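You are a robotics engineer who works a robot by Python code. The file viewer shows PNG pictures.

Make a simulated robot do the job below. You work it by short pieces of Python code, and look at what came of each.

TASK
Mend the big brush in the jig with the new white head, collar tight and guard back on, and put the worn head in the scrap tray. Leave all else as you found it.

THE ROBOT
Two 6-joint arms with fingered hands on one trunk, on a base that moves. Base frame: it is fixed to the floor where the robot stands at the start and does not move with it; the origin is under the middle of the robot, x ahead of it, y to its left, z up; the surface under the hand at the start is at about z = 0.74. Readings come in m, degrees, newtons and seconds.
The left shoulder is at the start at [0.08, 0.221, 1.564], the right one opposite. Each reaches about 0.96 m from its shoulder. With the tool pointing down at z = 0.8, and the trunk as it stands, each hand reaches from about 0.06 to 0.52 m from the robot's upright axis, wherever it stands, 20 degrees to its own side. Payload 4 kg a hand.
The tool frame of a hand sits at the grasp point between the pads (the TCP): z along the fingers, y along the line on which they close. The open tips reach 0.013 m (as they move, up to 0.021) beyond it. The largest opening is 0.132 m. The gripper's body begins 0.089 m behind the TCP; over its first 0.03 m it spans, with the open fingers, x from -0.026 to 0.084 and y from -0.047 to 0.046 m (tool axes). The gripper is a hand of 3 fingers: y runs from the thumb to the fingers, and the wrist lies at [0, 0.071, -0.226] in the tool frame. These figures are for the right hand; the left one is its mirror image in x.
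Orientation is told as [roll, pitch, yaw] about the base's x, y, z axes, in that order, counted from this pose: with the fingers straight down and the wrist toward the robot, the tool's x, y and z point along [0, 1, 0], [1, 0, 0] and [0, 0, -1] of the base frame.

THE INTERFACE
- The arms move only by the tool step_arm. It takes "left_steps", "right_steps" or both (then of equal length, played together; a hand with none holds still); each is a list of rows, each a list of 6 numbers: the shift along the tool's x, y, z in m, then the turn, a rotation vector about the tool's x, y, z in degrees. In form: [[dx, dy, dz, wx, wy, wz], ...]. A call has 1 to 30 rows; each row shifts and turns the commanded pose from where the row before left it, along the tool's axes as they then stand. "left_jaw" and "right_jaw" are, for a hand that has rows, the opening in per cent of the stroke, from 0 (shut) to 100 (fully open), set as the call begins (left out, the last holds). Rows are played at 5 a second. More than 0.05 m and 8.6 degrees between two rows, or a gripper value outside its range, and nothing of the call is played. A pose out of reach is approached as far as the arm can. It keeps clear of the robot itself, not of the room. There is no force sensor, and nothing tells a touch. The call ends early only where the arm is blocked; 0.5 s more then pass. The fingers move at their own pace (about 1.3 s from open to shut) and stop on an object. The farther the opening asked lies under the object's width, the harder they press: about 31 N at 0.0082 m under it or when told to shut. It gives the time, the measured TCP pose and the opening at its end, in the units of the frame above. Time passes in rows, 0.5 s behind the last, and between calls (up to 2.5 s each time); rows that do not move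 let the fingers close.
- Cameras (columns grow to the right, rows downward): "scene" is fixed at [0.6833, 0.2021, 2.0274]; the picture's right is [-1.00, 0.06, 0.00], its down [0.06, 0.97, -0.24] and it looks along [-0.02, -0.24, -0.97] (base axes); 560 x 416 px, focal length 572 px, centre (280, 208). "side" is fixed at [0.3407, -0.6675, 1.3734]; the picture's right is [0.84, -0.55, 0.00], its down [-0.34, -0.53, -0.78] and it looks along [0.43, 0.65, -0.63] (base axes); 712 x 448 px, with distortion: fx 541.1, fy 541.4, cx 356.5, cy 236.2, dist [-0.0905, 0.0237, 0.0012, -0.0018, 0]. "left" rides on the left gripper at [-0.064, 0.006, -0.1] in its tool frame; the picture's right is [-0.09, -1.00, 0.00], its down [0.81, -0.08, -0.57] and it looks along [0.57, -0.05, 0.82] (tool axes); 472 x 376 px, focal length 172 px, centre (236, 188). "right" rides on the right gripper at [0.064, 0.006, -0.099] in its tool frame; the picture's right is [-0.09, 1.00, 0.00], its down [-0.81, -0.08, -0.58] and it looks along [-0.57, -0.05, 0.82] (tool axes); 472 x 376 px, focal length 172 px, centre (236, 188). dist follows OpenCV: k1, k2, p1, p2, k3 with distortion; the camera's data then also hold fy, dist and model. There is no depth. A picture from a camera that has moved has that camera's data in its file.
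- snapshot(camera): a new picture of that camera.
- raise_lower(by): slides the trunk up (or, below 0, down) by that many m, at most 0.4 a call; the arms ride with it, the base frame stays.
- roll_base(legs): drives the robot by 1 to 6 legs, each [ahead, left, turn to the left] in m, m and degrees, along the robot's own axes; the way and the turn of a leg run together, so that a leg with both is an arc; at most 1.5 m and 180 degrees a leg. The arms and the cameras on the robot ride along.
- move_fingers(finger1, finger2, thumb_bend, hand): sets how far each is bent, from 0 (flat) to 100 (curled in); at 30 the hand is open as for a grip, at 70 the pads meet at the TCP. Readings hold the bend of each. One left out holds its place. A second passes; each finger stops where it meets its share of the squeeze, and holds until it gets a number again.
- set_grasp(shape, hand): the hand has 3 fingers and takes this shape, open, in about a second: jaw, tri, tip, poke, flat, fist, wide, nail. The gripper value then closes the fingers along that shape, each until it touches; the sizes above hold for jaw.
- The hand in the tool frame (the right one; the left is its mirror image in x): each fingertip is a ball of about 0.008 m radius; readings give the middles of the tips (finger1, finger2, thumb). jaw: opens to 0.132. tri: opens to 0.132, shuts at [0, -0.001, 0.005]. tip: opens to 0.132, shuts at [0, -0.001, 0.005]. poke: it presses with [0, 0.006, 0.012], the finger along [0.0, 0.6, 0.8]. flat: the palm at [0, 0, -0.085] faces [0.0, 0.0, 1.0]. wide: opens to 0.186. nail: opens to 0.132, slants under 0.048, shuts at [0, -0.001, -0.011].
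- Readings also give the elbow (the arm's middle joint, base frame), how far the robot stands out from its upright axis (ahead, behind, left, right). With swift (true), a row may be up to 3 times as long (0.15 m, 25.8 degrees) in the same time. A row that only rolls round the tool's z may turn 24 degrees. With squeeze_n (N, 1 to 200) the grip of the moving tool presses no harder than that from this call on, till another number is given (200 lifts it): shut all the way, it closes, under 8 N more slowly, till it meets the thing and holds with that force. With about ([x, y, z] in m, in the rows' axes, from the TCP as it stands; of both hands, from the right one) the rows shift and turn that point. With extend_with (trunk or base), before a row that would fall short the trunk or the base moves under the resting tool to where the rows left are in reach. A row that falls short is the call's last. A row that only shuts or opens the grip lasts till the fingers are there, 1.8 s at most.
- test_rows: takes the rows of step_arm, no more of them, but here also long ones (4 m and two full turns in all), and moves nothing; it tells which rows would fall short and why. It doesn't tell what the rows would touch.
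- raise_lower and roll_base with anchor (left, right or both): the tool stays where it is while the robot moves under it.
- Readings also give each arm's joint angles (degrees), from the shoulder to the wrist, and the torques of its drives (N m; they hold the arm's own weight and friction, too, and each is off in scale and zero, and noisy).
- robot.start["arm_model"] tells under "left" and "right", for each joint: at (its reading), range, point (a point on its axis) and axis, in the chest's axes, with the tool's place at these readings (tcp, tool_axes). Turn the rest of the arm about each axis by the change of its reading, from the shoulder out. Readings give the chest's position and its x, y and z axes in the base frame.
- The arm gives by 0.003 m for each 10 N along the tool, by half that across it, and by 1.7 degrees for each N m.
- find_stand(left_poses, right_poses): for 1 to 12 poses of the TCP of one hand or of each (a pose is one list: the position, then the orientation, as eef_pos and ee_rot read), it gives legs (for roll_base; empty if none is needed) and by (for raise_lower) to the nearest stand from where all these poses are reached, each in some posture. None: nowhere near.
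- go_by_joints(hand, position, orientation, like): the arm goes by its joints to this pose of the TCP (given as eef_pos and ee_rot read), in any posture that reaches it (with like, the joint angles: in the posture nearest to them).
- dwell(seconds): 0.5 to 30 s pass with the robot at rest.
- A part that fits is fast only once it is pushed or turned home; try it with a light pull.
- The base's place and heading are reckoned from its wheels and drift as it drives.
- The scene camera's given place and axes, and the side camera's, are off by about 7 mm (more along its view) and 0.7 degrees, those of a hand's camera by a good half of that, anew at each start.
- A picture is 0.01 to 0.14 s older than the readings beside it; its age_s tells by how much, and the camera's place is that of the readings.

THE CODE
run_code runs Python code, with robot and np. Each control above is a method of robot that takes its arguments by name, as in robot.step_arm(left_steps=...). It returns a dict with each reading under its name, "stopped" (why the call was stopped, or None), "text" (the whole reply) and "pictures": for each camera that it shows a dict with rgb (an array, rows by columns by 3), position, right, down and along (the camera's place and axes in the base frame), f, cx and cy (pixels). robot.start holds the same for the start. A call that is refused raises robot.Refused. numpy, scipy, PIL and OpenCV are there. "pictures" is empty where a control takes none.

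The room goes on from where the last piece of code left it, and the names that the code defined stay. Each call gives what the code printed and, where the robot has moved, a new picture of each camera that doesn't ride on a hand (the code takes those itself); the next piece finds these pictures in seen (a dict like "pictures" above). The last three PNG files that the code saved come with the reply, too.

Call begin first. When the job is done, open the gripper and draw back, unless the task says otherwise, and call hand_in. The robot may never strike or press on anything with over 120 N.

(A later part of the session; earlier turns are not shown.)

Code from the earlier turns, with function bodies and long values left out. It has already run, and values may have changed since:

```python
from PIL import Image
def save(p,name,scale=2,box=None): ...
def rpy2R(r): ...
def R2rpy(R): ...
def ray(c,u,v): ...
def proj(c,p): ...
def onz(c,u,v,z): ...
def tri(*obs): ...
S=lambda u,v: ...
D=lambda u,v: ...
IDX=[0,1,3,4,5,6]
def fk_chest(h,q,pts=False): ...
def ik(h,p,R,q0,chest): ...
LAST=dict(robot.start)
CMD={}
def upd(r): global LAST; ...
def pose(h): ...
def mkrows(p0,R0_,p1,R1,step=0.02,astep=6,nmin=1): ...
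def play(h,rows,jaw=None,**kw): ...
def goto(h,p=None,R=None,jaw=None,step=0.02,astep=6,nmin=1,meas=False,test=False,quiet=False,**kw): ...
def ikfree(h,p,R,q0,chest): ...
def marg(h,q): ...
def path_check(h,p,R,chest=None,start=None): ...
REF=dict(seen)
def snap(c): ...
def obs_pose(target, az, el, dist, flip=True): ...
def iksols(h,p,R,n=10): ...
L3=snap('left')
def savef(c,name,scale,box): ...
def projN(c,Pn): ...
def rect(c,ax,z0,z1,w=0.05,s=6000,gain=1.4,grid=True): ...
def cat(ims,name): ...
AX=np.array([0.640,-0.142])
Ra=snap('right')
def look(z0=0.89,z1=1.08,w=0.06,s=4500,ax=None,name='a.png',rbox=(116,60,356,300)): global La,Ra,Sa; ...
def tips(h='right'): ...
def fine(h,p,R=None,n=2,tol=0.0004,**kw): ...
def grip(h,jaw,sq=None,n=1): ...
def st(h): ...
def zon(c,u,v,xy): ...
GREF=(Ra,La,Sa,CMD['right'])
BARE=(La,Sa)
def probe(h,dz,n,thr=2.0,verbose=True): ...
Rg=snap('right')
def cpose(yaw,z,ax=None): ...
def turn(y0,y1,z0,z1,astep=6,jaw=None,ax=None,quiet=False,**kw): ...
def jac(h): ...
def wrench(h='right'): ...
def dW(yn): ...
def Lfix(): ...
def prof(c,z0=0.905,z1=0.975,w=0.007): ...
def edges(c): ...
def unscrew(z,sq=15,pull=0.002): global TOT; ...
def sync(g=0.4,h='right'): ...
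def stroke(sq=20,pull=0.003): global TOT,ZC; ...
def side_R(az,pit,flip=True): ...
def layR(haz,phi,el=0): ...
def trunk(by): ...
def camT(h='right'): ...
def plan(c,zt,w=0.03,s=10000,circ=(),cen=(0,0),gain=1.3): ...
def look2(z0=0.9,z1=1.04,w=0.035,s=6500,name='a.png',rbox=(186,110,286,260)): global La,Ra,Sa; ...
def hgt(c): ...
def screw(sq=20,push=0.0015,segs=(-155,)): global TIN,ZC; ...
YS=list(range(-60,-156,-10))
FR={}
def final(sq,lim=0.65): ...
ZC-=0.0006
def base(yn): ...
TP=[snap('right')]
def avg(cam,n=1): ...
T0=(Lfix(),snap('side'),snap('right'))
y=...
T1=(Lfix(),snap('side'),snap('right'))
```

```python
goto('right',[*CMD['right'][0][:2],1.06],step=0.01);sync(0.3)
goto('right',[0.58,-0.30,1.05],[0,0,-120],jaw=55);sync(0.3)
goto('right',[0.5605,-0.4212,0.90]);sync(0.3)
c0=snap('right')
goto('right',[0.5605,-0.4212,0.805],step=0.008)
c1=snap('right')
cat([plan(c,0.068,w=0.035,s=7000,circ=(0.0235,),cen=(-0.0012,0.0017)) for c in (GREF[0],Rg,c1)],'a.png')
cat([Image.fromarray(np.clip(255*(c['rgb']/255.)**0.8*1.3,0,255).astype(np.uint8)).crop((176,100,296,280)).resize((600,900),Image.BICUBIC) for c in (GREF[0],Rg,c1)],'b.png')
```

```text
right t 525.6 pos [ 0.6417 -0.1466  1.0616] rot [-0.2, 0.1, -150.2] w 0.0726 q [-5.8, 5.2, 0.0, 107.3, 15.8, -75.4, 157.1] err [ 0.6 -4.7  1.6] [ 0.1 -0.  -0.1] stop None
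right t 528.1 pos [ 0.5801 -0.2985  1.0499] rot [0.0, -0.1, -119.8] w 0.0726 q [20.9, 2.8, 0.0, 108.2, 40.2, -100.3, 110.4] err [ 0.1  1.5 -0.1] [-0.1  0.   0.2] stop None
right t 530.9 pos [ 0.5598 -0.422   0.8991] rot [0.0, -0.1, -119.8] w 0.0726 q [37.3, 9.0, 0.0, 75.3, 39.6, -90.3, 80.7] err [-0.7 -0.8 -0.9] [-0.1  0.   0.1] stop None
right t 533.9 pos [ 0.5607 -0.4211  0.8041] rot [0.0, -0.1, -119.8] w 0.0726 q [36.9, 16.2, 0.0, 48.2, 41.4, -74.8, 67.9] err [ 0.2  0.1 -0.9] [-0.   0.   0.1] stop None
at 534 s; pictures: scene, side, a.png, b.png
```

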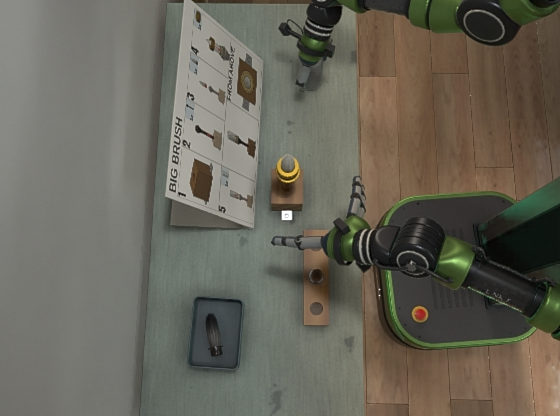

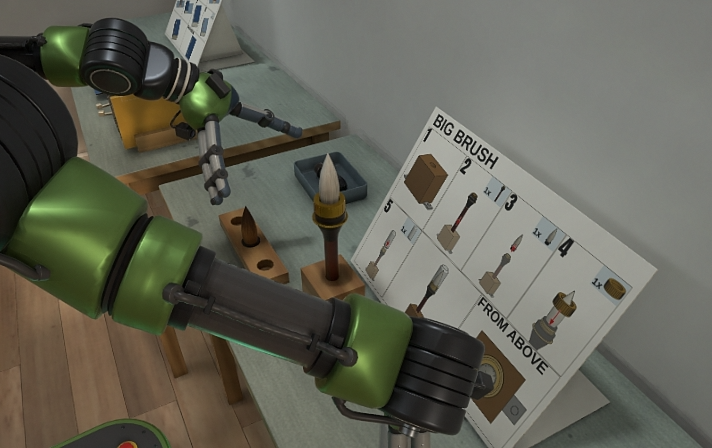

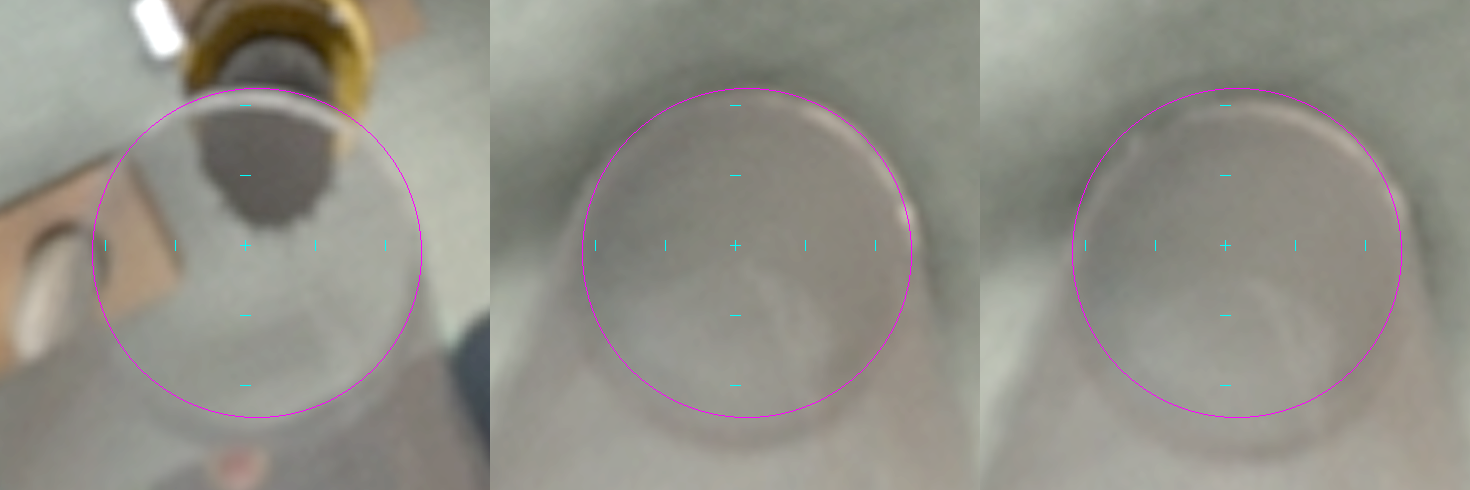

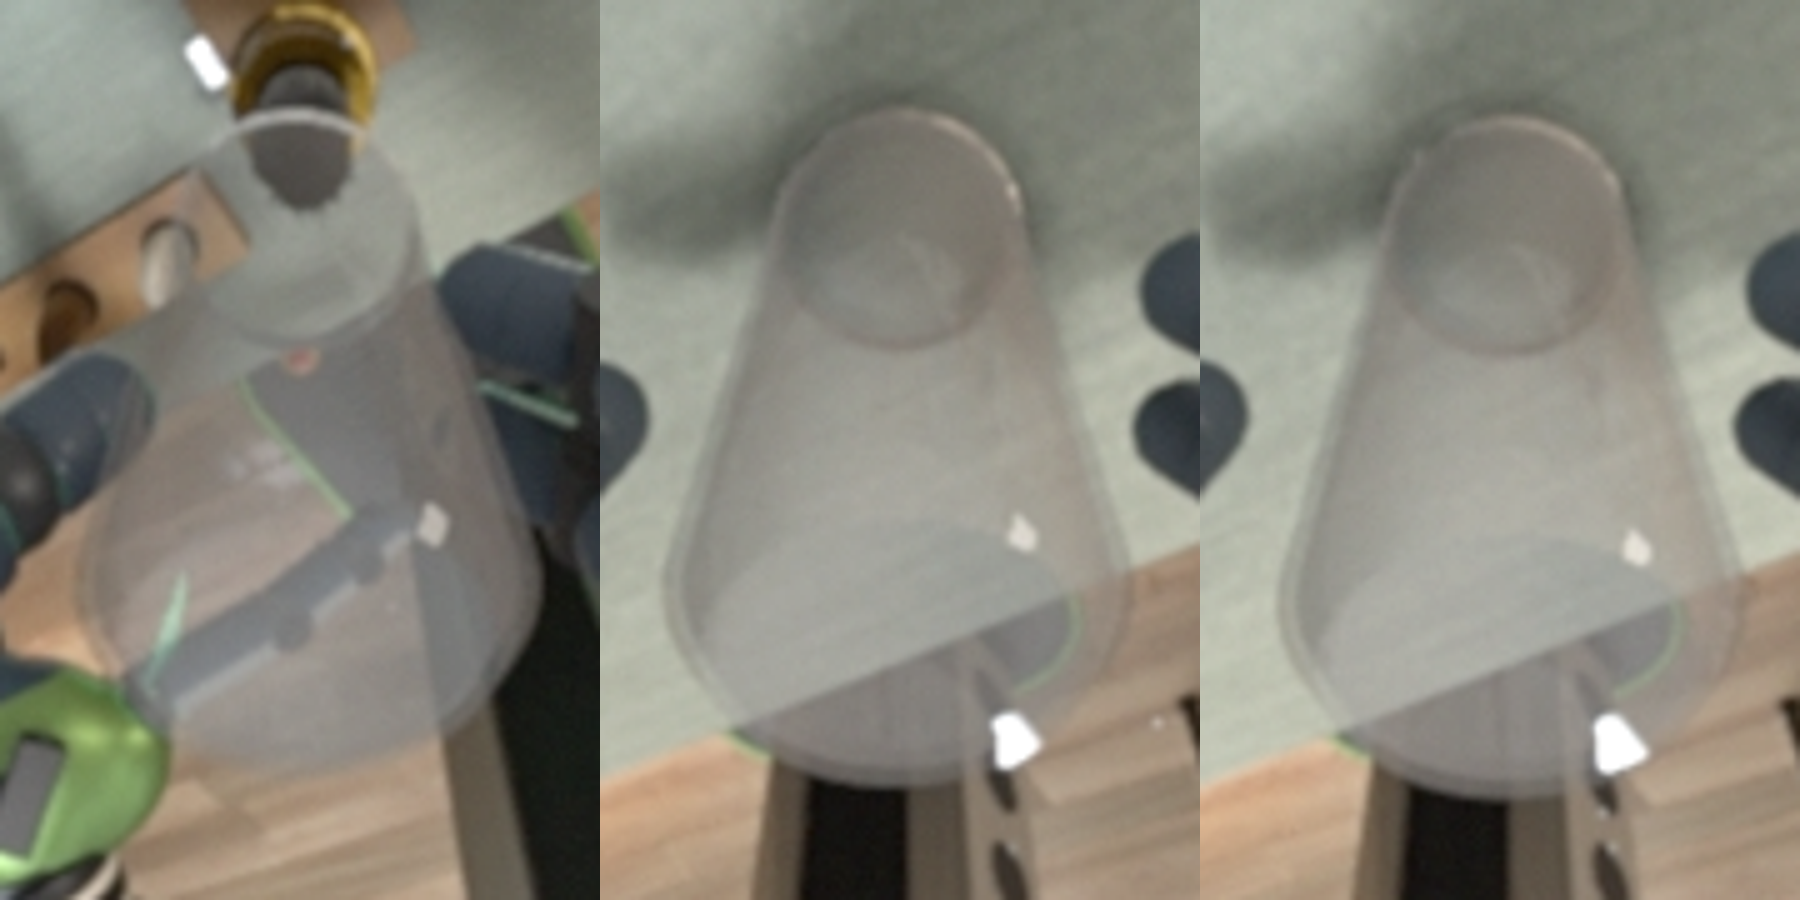

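```python
p,R=CMD['right'];goto('right',p+R@np.array([-0.0014,0.0004,0]),quiet=True)
grip('right',0,22);tips()
goto('right',CMD['right'][0]+[0,0,0.03],step=0.006);c1=snap('right');tips()
goto('right',[0.56,-0.42,0.92])
goto('right',[0.58,-0.30,1.115]);sync(0.3)
goto('right',*cpose(-120,1.115));sync(0.3)
goto('right',*cpose(-120,1.06),step=0.006)
look2(0.9,1.1,0.035,4800,rbox=(176,100,296,260))
cat([Image.fromarray(np.clip(255*(c['rgb']/255.)**0.8*1.3,0,255).astype(np.uint8)).crop((176,100,296,280)).resize((600,900),Image.BICUBIC) for c in (GREF[0],c1,Ra)],'b.png')
```

```text
right t 536.5 pos [ 0.5597 -0.4206  0.8029] rot [-0.1, -0.1, -119.8] w 0.0409 q [37.1, 15.9, 0.0, 48.6, 41.3, -75.0, 67.9] err [ 0.6  0.2 -2.1] [0.  0.1 0.1] stop None
tips [[0.0125, 0.0306, 0.0046], [-0.012, 0.0283, 0.0047], [0.0005, -0.028, 0.0025]] circle [ 0.5611 -0.4238] r 0.0221 z [0.7983 0.7983 0.8004] bend [57.0, 58.0, 58.0] tq [0.63, 11.73, 2.23, 7.33, 0.41, -0.34, -0.11]
right t 537.9 pos [ 0.5594 -0.4214  0.8336] rot [0.0, -0.1, -119.8] w 0.0409 q [37.1, 12.6, 0.0, 59.1, 40.3, -80.5, 72.7] err [ 0.3 -0.6 -1.4] [-0.   0.   0.1] stop None
tips [[0.0125, 0.0306, 0.0046], [-0.012, 0.0283, 0.0047], [0.0005, -0.028, 0.0025]] circle [ 0.5608 -0.4246] r 0.0221 z [0.8291 0.8289 0.8311] bend [57.0, 58.0, 58.0] tq [0.86, 10.92, 2.01, 7.55, 0.38, -0.37, -0.07]
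right t 539.4 pos [ 0.5576 -0.4192  0.9207] rot [0.0, -0.1, -119.9] w 0.0409 q [37.1, 8.0, 0.0, 80.2, 39.7, -93.1, 83.2] err [-2.4  0.8  0.7] [-0.  0. -0.] stop None
right t 542.4 pos [ 0.5799 -0.3005  1.1163] rot [0.0, -0.1, -119.8] w 0.0407 q [21.0, 6.6, 0.0, 115.3, 42.0, -108.6, 117.7] err [-0.1 -0.5  1.3] [-0.   0.   0.1] stop None
right t 545.3 pos [ 0.6408 -0.1404  1.1176] rot [0.0, -0.1, -119.8] w 0.0411 q [-2.5, 11.2, 0.0, 109.4, 33.0, -95.3, 133.1] err [0.6 0.7 2.6] [-0.1  0.   0.2] stop None
right t 547.6 pos [ 0.6402 -0.1406  1.0603] rot [-0.1, -0.1, -119.9] w 0.0411 q [-2.5, 8.6, 0.0, 102.9, 32.9, -87.6, 128.2] err [0.  0.5 0.3] [-0.   0.1  0.1] stop None
at 548 s; pictures: scene, side, a.png, b.png
```

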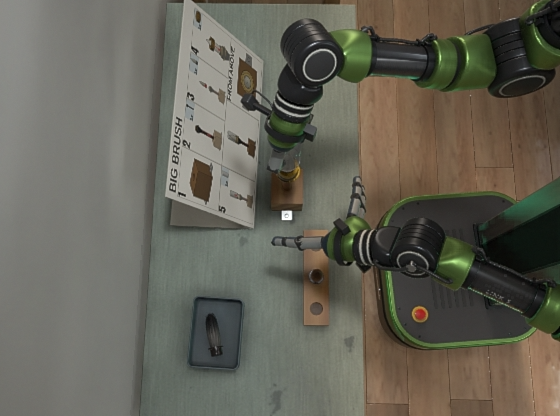

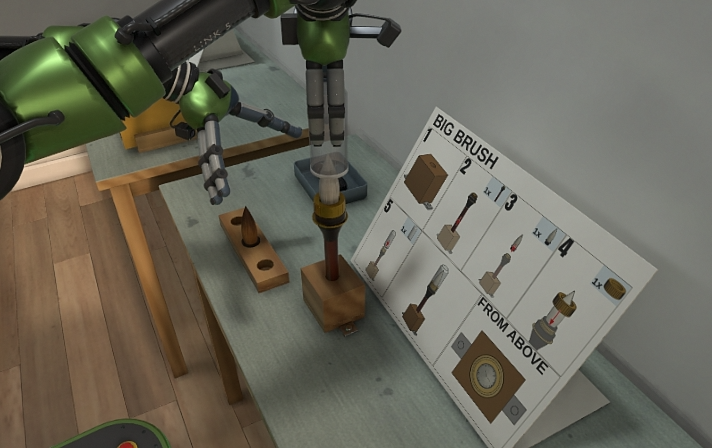

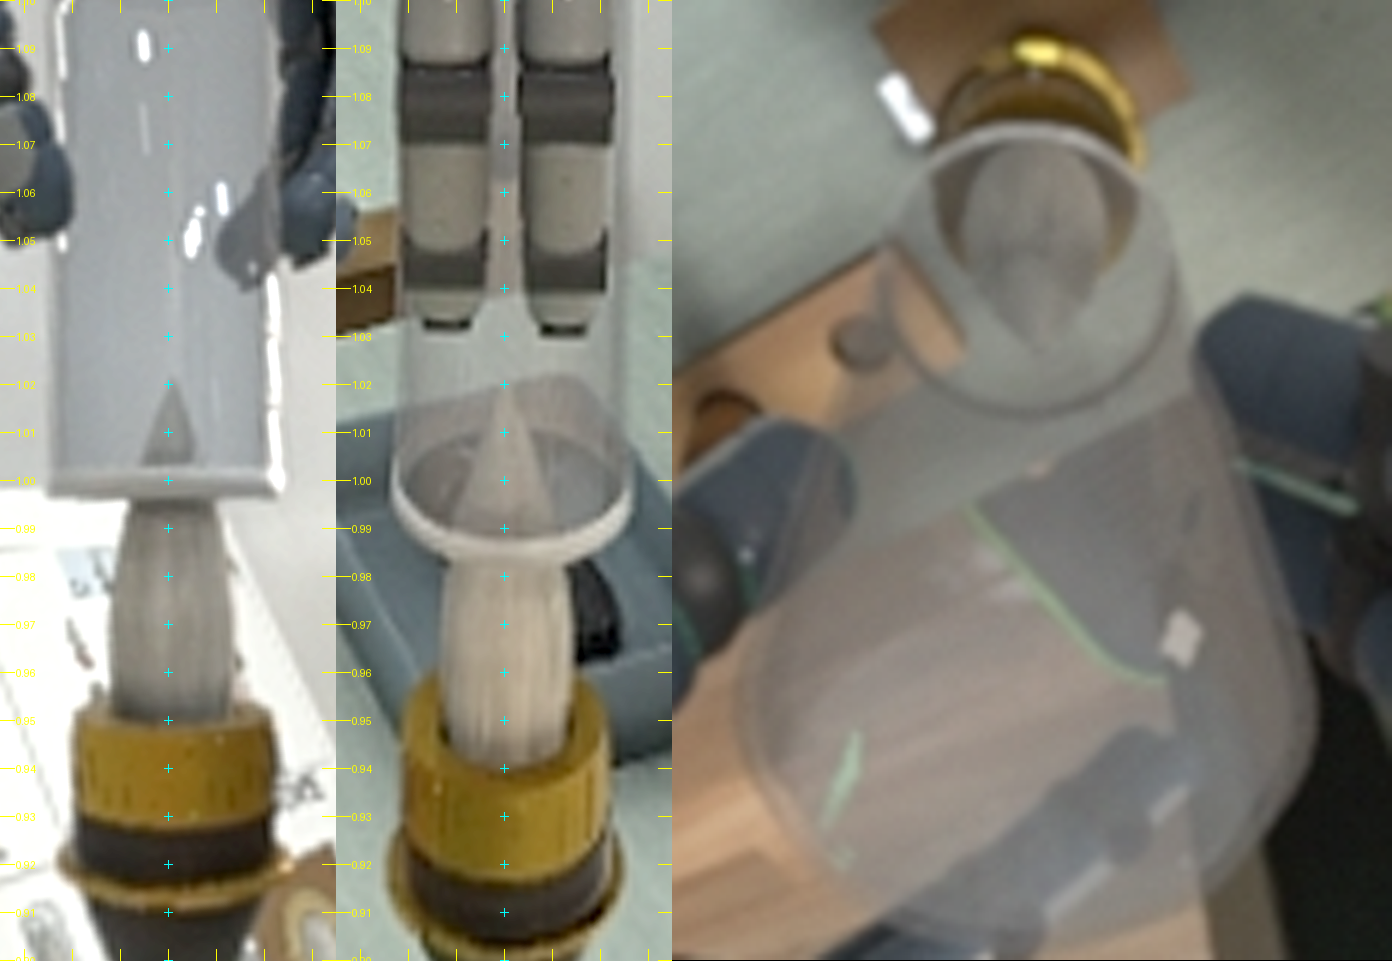

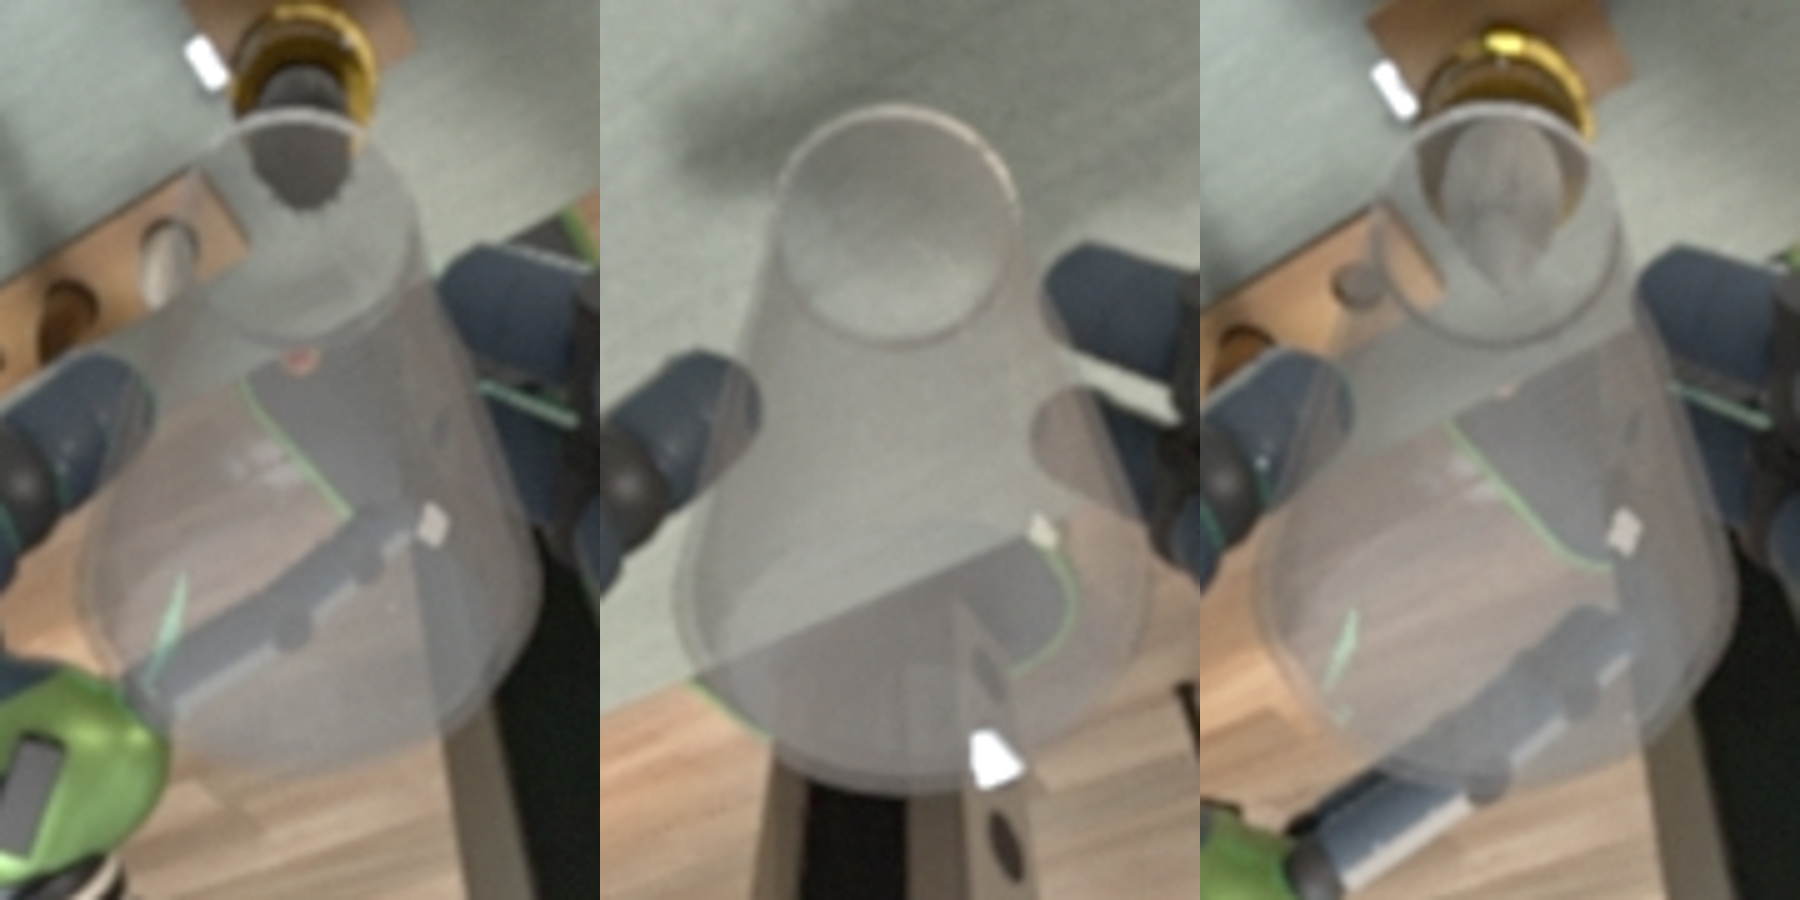

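```python
goto('right',CMD['right'][0]+[-0.0013,-0.0003,-0.04],step=0.005)
look2(0.9,1.0,0.035,9000,rbox=(186,100,286,220))
```

```text
right t 549.7 pos [ 0.64   -0.1416  1.0212] rot [-0.1, -0.1, -119.8] w 0.0411 q [-2.5, 7.2, 0.0, 98.0, 33.2, -82.3, 124.7] err [ 1.1 -0.2  1.2] [-0.   0.1  0.2] stop None
at 550 s; pictures: scene, side, a.png
```

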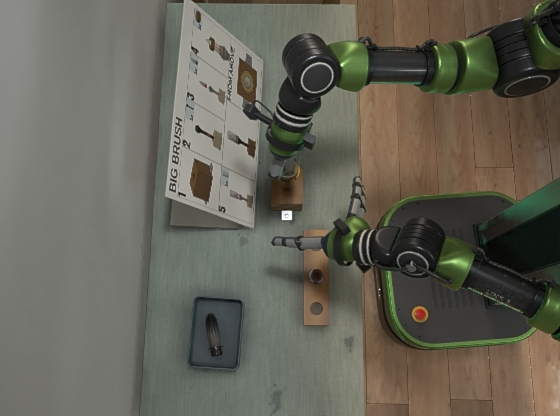

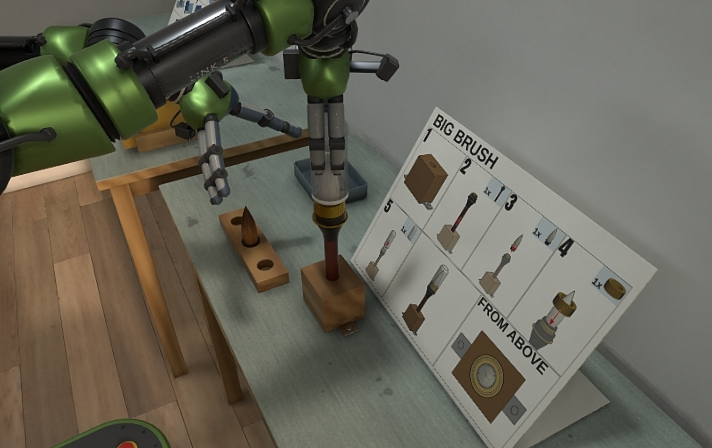

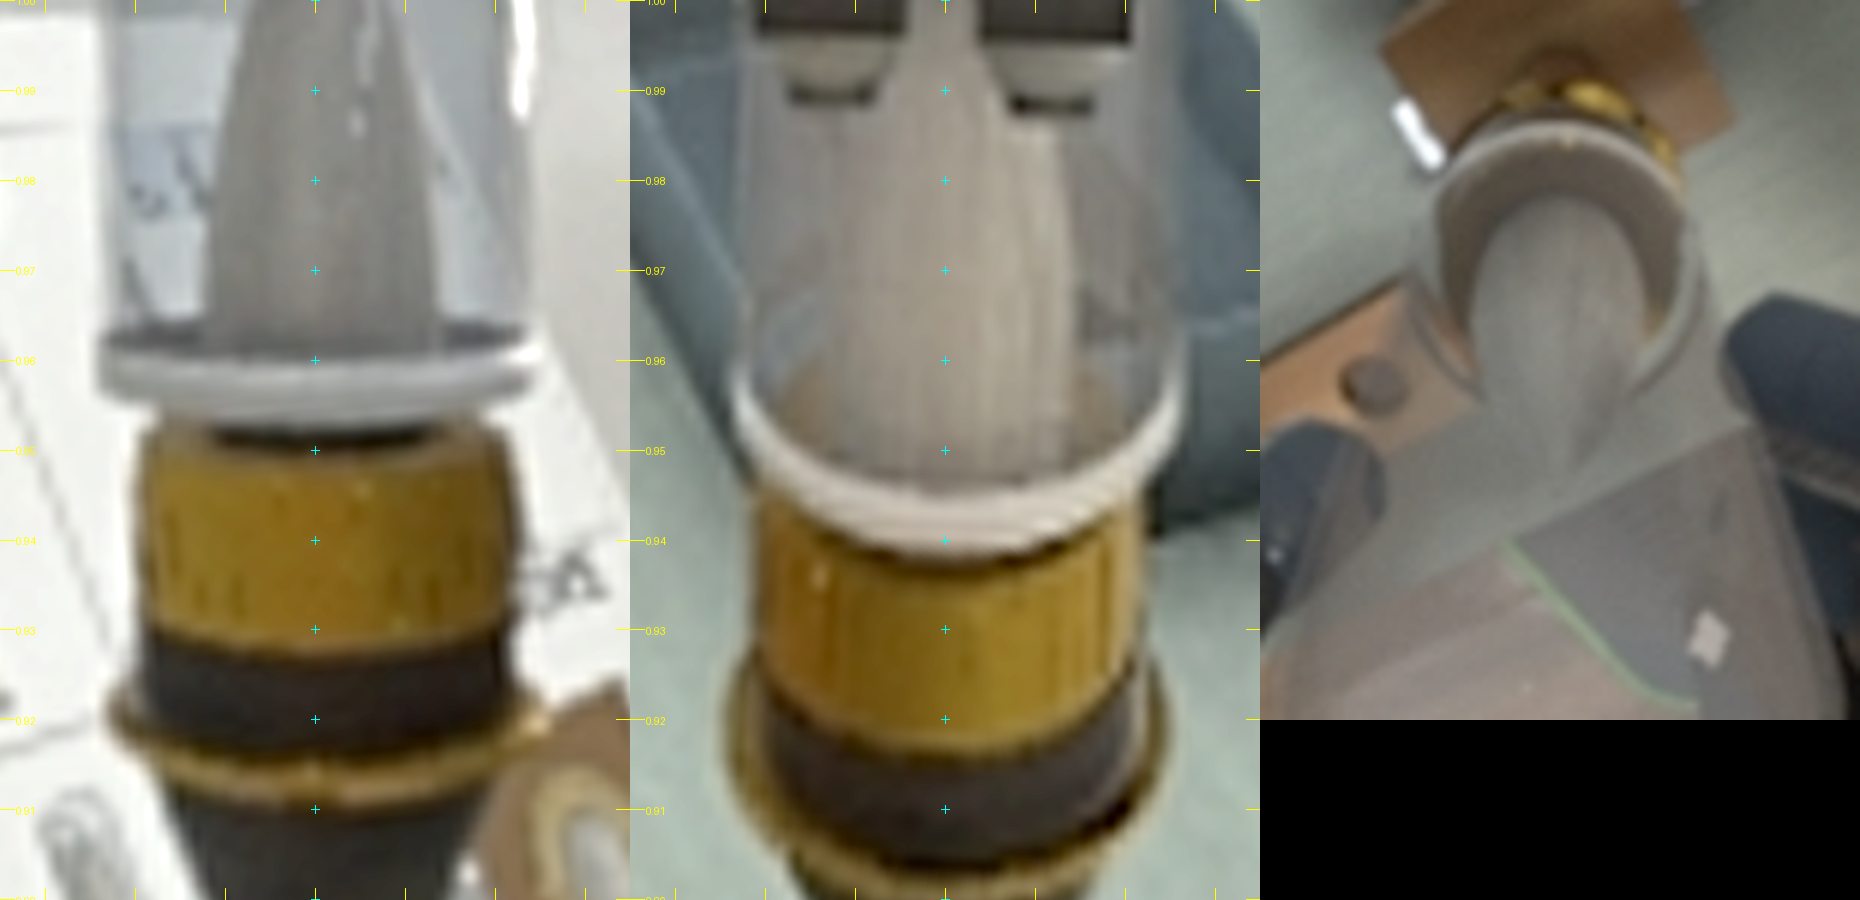

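```python
goto('right',CMD['right'][0]+[-0.0011,0.0002,-0.002],quiet=True)
look2(0.9,1.0,0.035,9000,rbox=(186,100,286,220),name='b.png')
probe('right',-0.002,9,thr=2.2)
look2(0.9,1.0,0.035,9000,rbox=(186,100,286,220))
```

```text
z 1.0160 meas [ 0.6378 -0.1402  1.0159] tq [ 0.45  9.79  1.96  8.83  0.36  0.25 -0.12] w 0.0411
z 1.0140 meas [ 0.6393 -0.1401  1.0146] tq [ 1.2  10.5   1.81  8.62  0.33  0.24 -0.14] w 0.0411
z 1.0120 meas [ 0.6392 -0.141   1.0121] tq [ 0.86 10.08  2.28  8.49  0.42  0.21 -0.15] w 0.0411
z 1.0100 meas [ 0.6379 -0.142   1.0113] tq [ 0.64 10.72  1.95  8.97  0.32  0.09 -0.09] w 0.0411
z 1.0080 meas [ 0.6387 -0.141   1.0072] tq [ 0.66 10.36  2.01  8.43  0.44  0.27 -0.13] w 0.0411
z 1.0060 meas [ 0.6393 -0.1409  1.0054] tq [ 0.65  9.5   2.04  8.49  0.38  0.19 -0.17] w 0.0411
z 1.0040 meas [ 0.6386 -0.1399  1.0034] tq [ 1.06  9.82  2.1   9.25  0.39  0.05 -0.16] w 0.0411
z 1.0020 meas [ 0.6373 -0.1413  1.001 ] tq [ 0.74  9.64  1.99  9.16  0.38  0.19 -0.14] w 0.0411
z 1.0000 meas [ 0.639  -0.1409  1.    ] tq [ 0.81 10.12  2.42  8.43  0.4   0.21 -0.19] w 0.0411
at 556 s; pictures: scene, side, b.png, a.png
```

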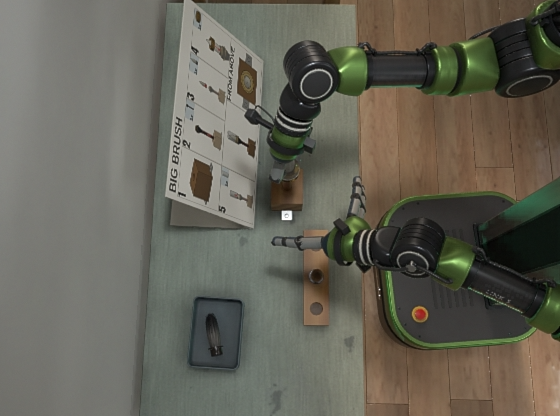

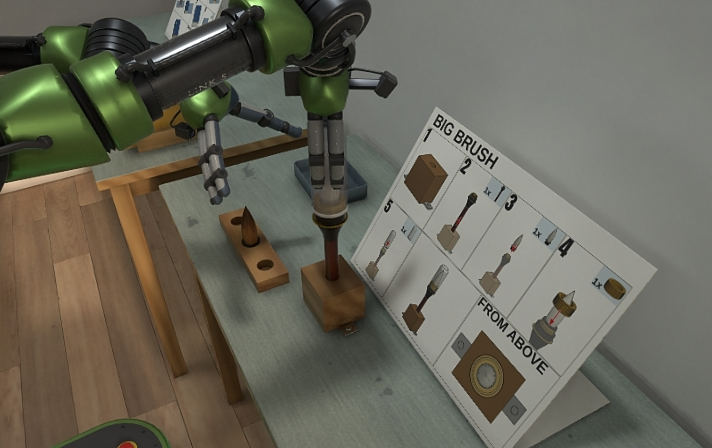

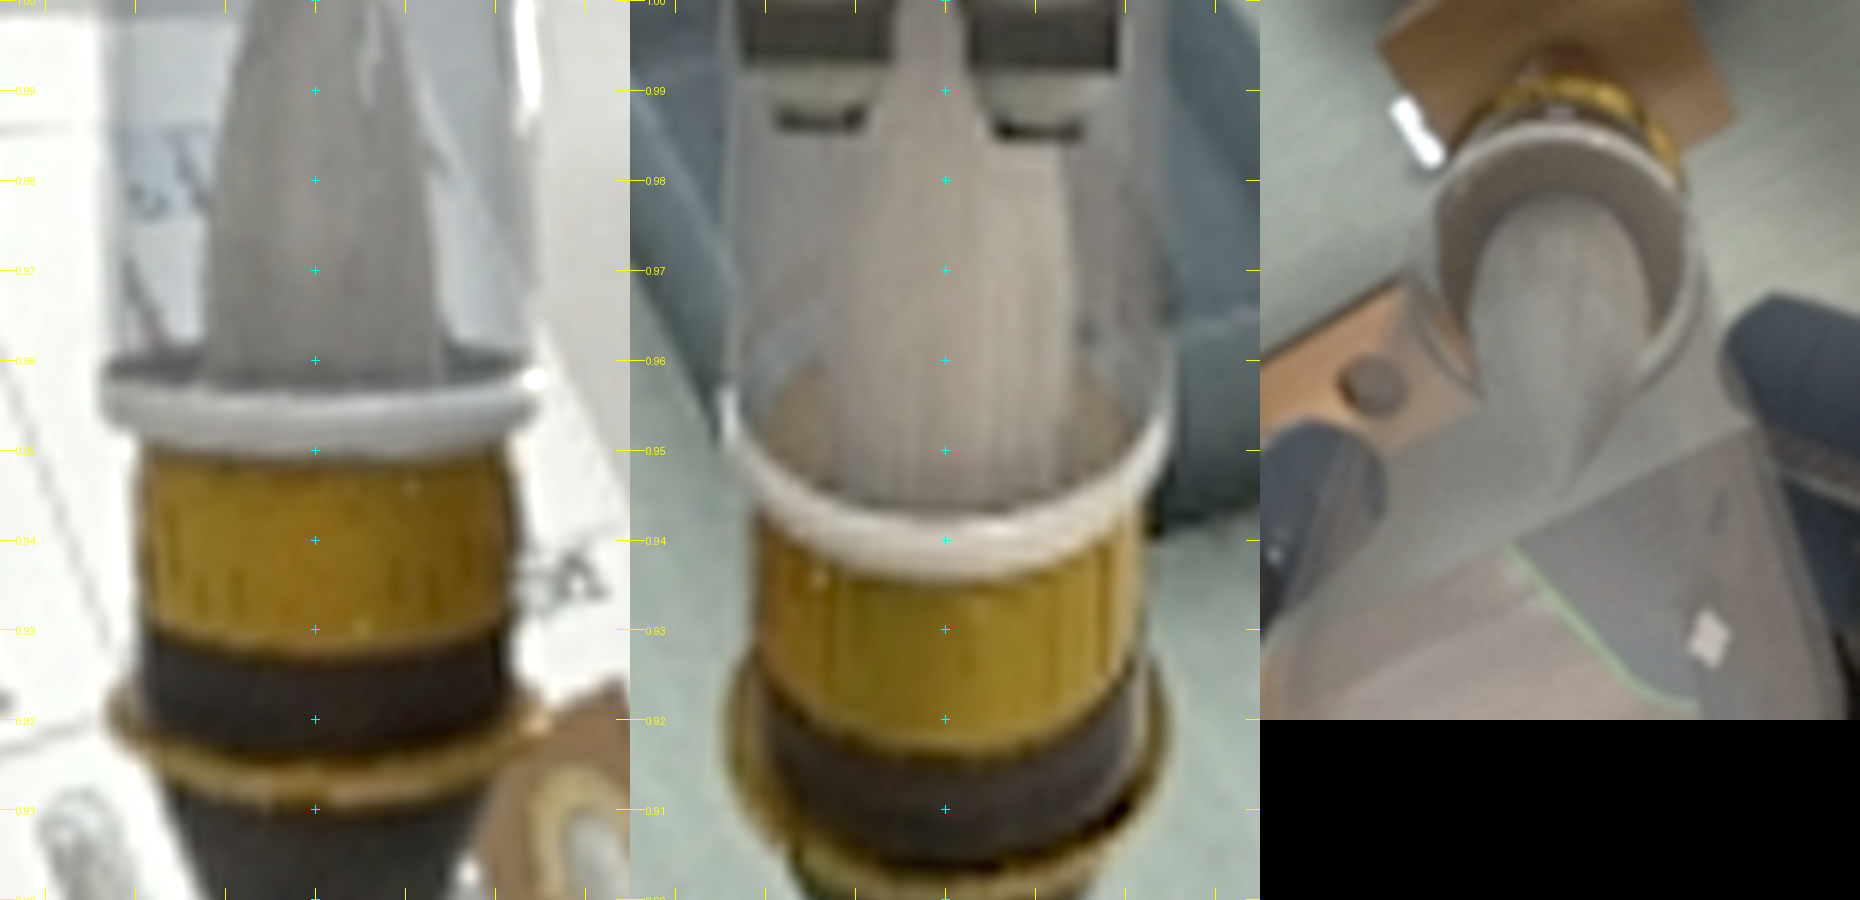

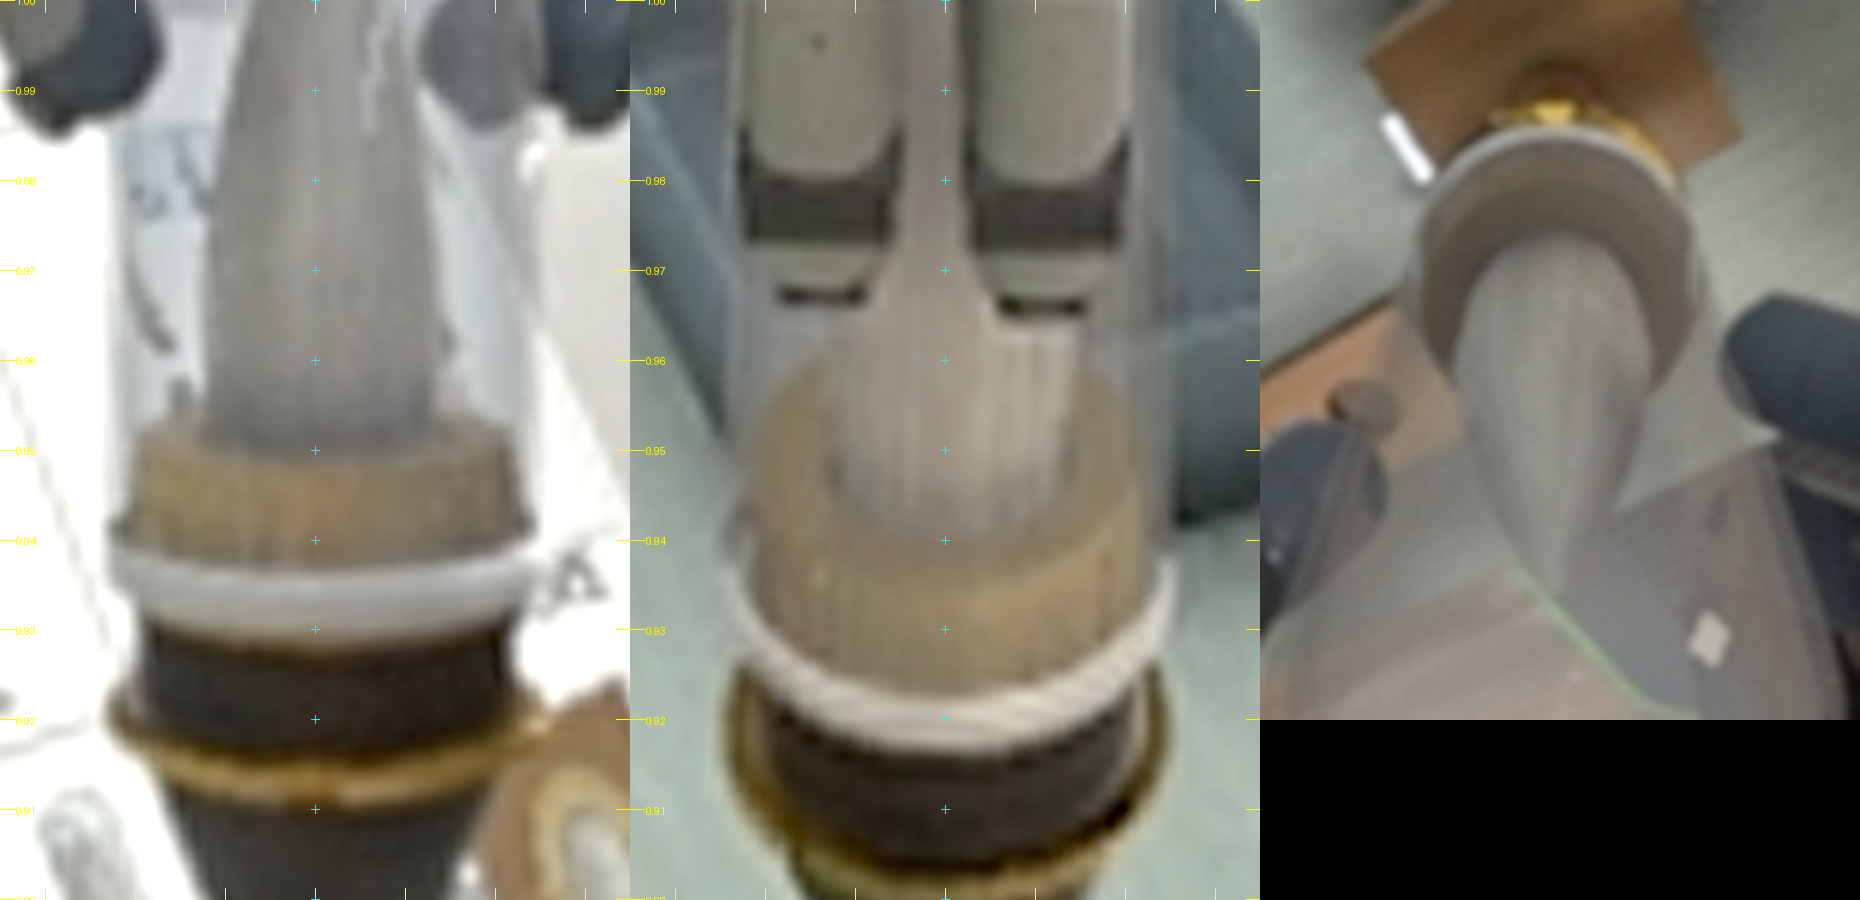

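```python
grip('right',0,31)
ims=[]
for i in range(15):
    goto('right',CMD['right'][0]+[0,0,-0.0015],quiet=True)
    tq=LAST['right_joint torques'];print(CMD['right'][0][2].round(4),pose('right')[0],tq,LAST['right_grip_width'])
    ims.append(rect(Lfix(),AX,0.9,0.96,0.03,6000))
    if tq[1]<3.5 or LAST['stopped']: break
cat(ims[-5:],'b.png')
look2(0.9,1.0,0.035,9000,rbox=(186,100,286,220))
```

```text
right t 556.2 pos [ 0.639  -0.1409  1.    ] rot [0.0, -0.1, -119.8] w 0.0411 q [-2.5, 6.7, 0.0, 95.1, 33.5, -79.5, 122.8] err [1.2 0.3 0. ] [-0.1  0.   0.2] stop None
0.9985 [ 0.6393 -0.1405  0.9979] [0.61, 10.0, 1.99, 8.6, 0.42, 0.19, -0.13] 0.0411
0.997 [ 0.6378 -0.1409  0.9969] [0.64, 9.61, 2.06, 8.85, 0.39, 0.21, -0.16] 0.0411
0.9955 [ 0.6386 -0.1417  0.9951] [0.96, 10.81, 1.96, 8.45, 0.43, 0.2, -0.15] 0.0411
0.994 [ 0.6385 -0.1406  0.9941] [1.05, 9.74, 1.94, 8.77, 0.47, 0.21, -0.14] 0.0411
0.9925 [ 0.6385 -0.1408  0.9938] [0.54, 9.59, 2.23, 8.89, 0.41, 0.13, -0.09] 0.0411
0.991 [ 0.6387 -0.1402  0.9917] [0.76, 9.66, 2.3, 8.67, 0.4, 0.19, -0.2] 0.0411
0.9895 [ 0.6386 -0.1418  0.9901] [0.87, 10.06, 2.0, 8.68, 0.38, 0.21, -0.15] 0.0411
0.988 [ 0.6398 -0.1404  0.9873] [0.69, 9.55, 2.05, 8.7, 0.44, 0.21, -0.18] 0.0411
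0.9865 [ 0.6395 -0.1407  0.9869] [0.84, 10.51, 2.04, 9.08, 0.38, 0.14, -0.08] 0.0411
0.985 [ 0.6396 -0.1409  0.987 ] [0.88, 9.7, 1.78, 8.32, 0.52, 0.25, -0.19] 0.0411
0.9835 [ 0.6395 -0.1403  0.9866] [0.49, 8.56, 1.95, 6.28, 0.01, 0.17, -0.25] 0.0411
0.982 [ 0.6397 -0.1403  0.9864] [0.32, 7.83, 1.83, 5.78, -0.04, 0.36, -0.23] 0.0411
0.9805 [ 0.6396 -0.1403  0.9862] [1.58, 4.66, 2.04, 4.78, -0.32, 0.01, -0.26] 0.0412
0.979 [ 0.6397 -0.1396  0.9856] [0.18, 4.64, 1.94, 3.08, -0.32, 0.13, -0.17] 0.041
0.9775 [ 0.6398 -0.1397  0.9855] [1.8, 4.68, 2.18, 2.78, -0.64, 0.27, -0.43] 0.0411
at 563 s; pictures: scene, side, b.png, a.png
```

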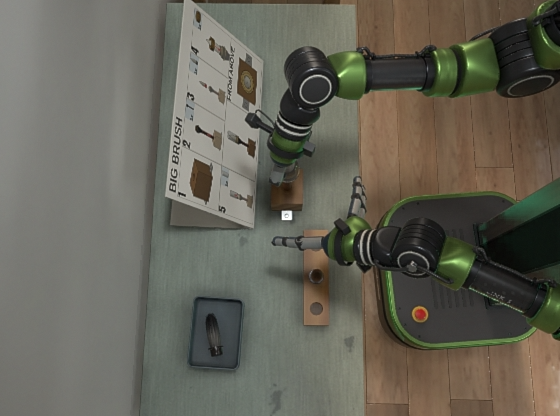

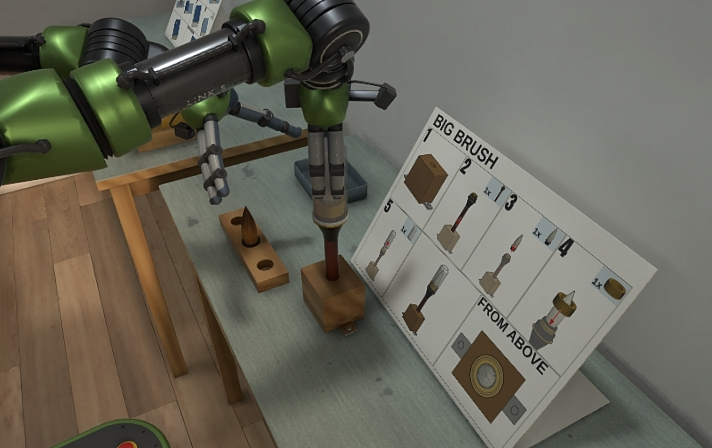

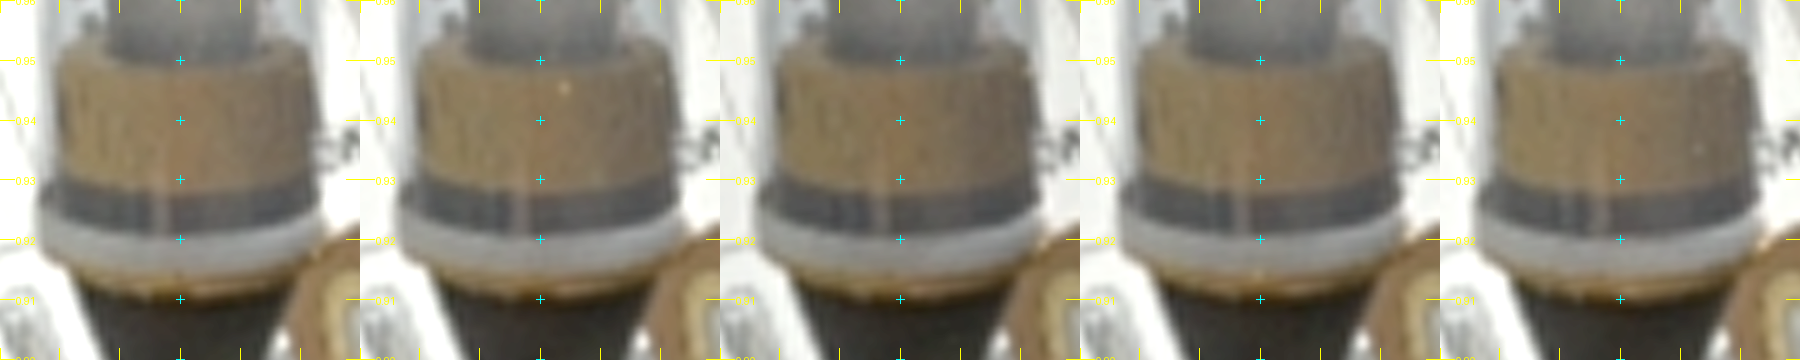

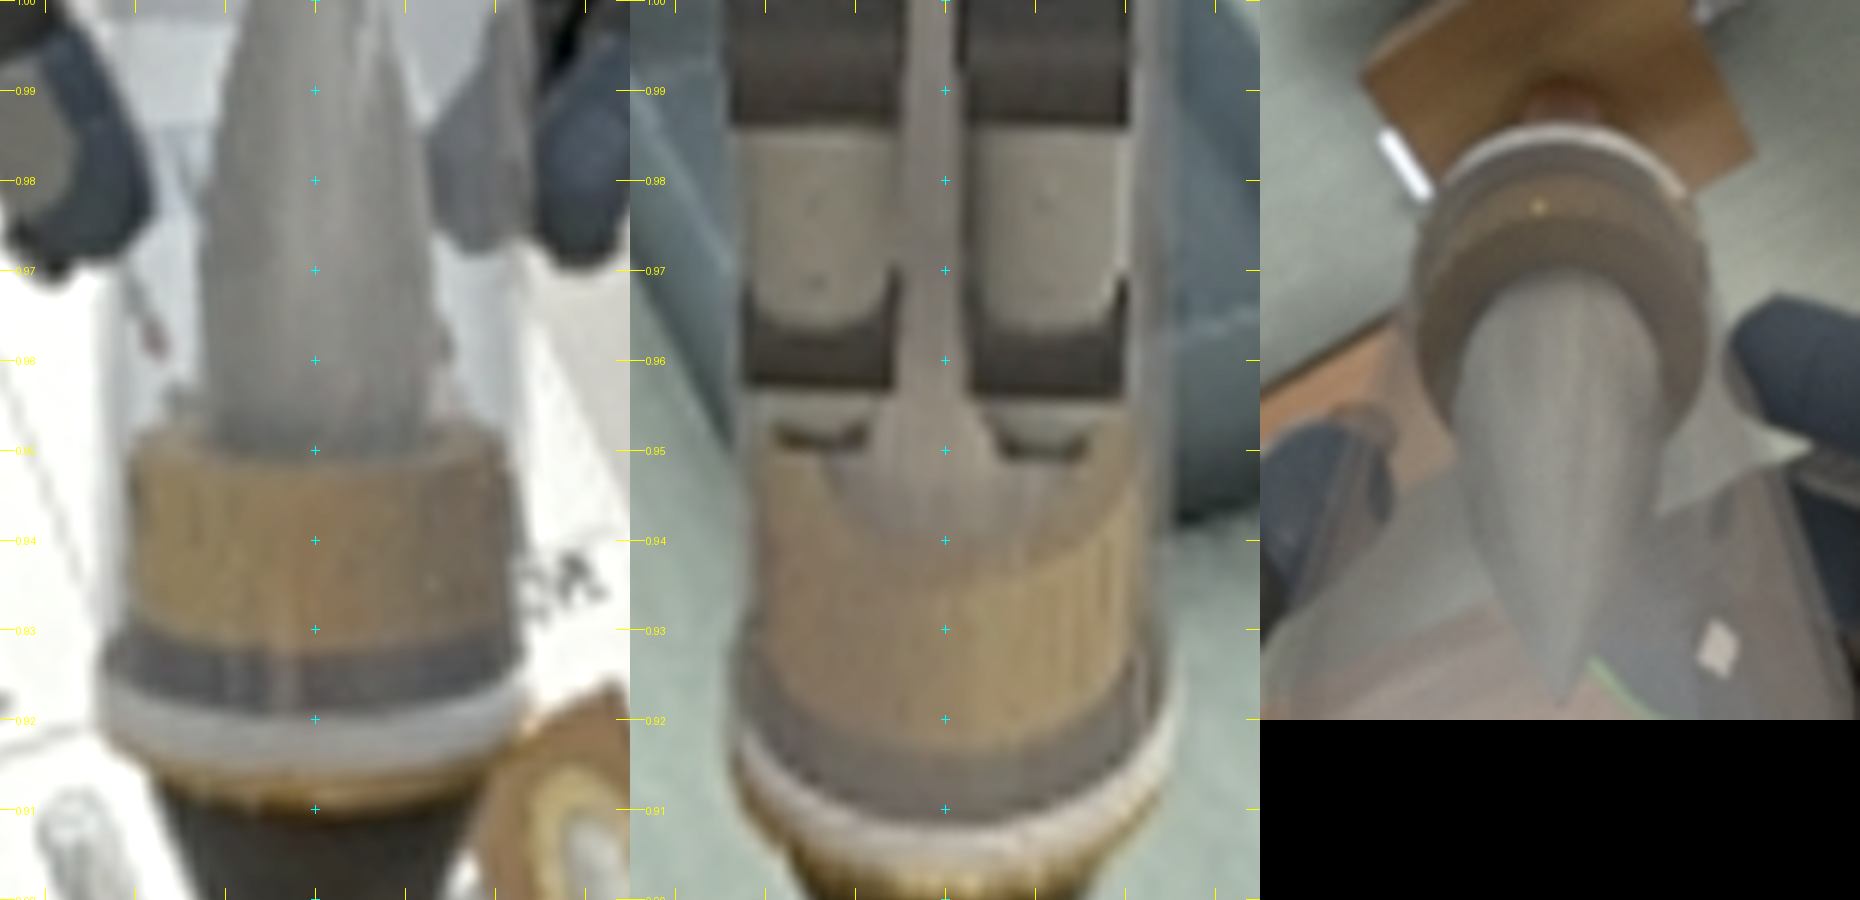

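```python
goto('right',[*CMD['right'][0][:2],0.985],step=0.003);print(LAST['right_joint torques'])
grip('right',55)
goto('right',[*CMD['right'][0][:2],1.09],step=0.012);sync(0.4)
F=(snap('left'),snap('side'))
cat([rect(c,AX,0.89,1.05,0.035,6000) for c in (REF['side'],F[1],L3,F[0])],'a.png')
fig=[]
for c in (REF['side'],F[1]):
    z,p=prof(c,0.89,0.95,0.008);fig.append(p.mean(1))
a,b=[f-f.mean() for f in fig]
print('side shift mm',[(s/10,round(float(np.corrcoef(a[60:-60],np.roll(b,s)[60:-60])[0,1]),3)) for s in range(-15,16,3)])
```

```text
right t 564.2 pos [ 0.6389 -0.1404  0.9857] rot [-0.1, -0.1, -120.0] w 0.0411 q [-2.5, 6.5, 0.0, 93.0, 33.6, -77.6, 121.6] err [1.1 0.8 0.7] [-0.   0.1 -0. ] stop None
[1.49, 8.41, 2.25, 7.94, -0.03, 0.11, -0.21]
right t 565.6 pos [ 0.6387 -0.141   0.9864] rot [-0.1, 0.0, -120.0] w 0.0712 q [-2.4, 6.4, 0.0, 92.9, 33.8, -77.5, 121.4] err [0.9 0.2 1.4] [ 0.   0.1 -0. ] stop None
right t 567.9 pos [ 0.6405 -0.1415  1.0874] rot [-0.1, 0.0, -120.0] w 0.0712 q [-2.6, 9.6, 0.0, 106.3, 32.8, -91.3, 130.6] err [ 2.7 -0.3 -2.6] [ 0.   0.1 -0. ] stop None
side shift mm [(-1.5, 0.818), (-1.2, 0.87), (-0.9, 0.914), (-0.6, 0.95), (-0.3, 0.974), (0.0, 0.985), (0.3, 0.982), (0.6, 0.964), (0.9, 0.933), (1.2, 0.887), (1.5, 0.829)]
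at 568 s; pictures: scene, side, a.png
```

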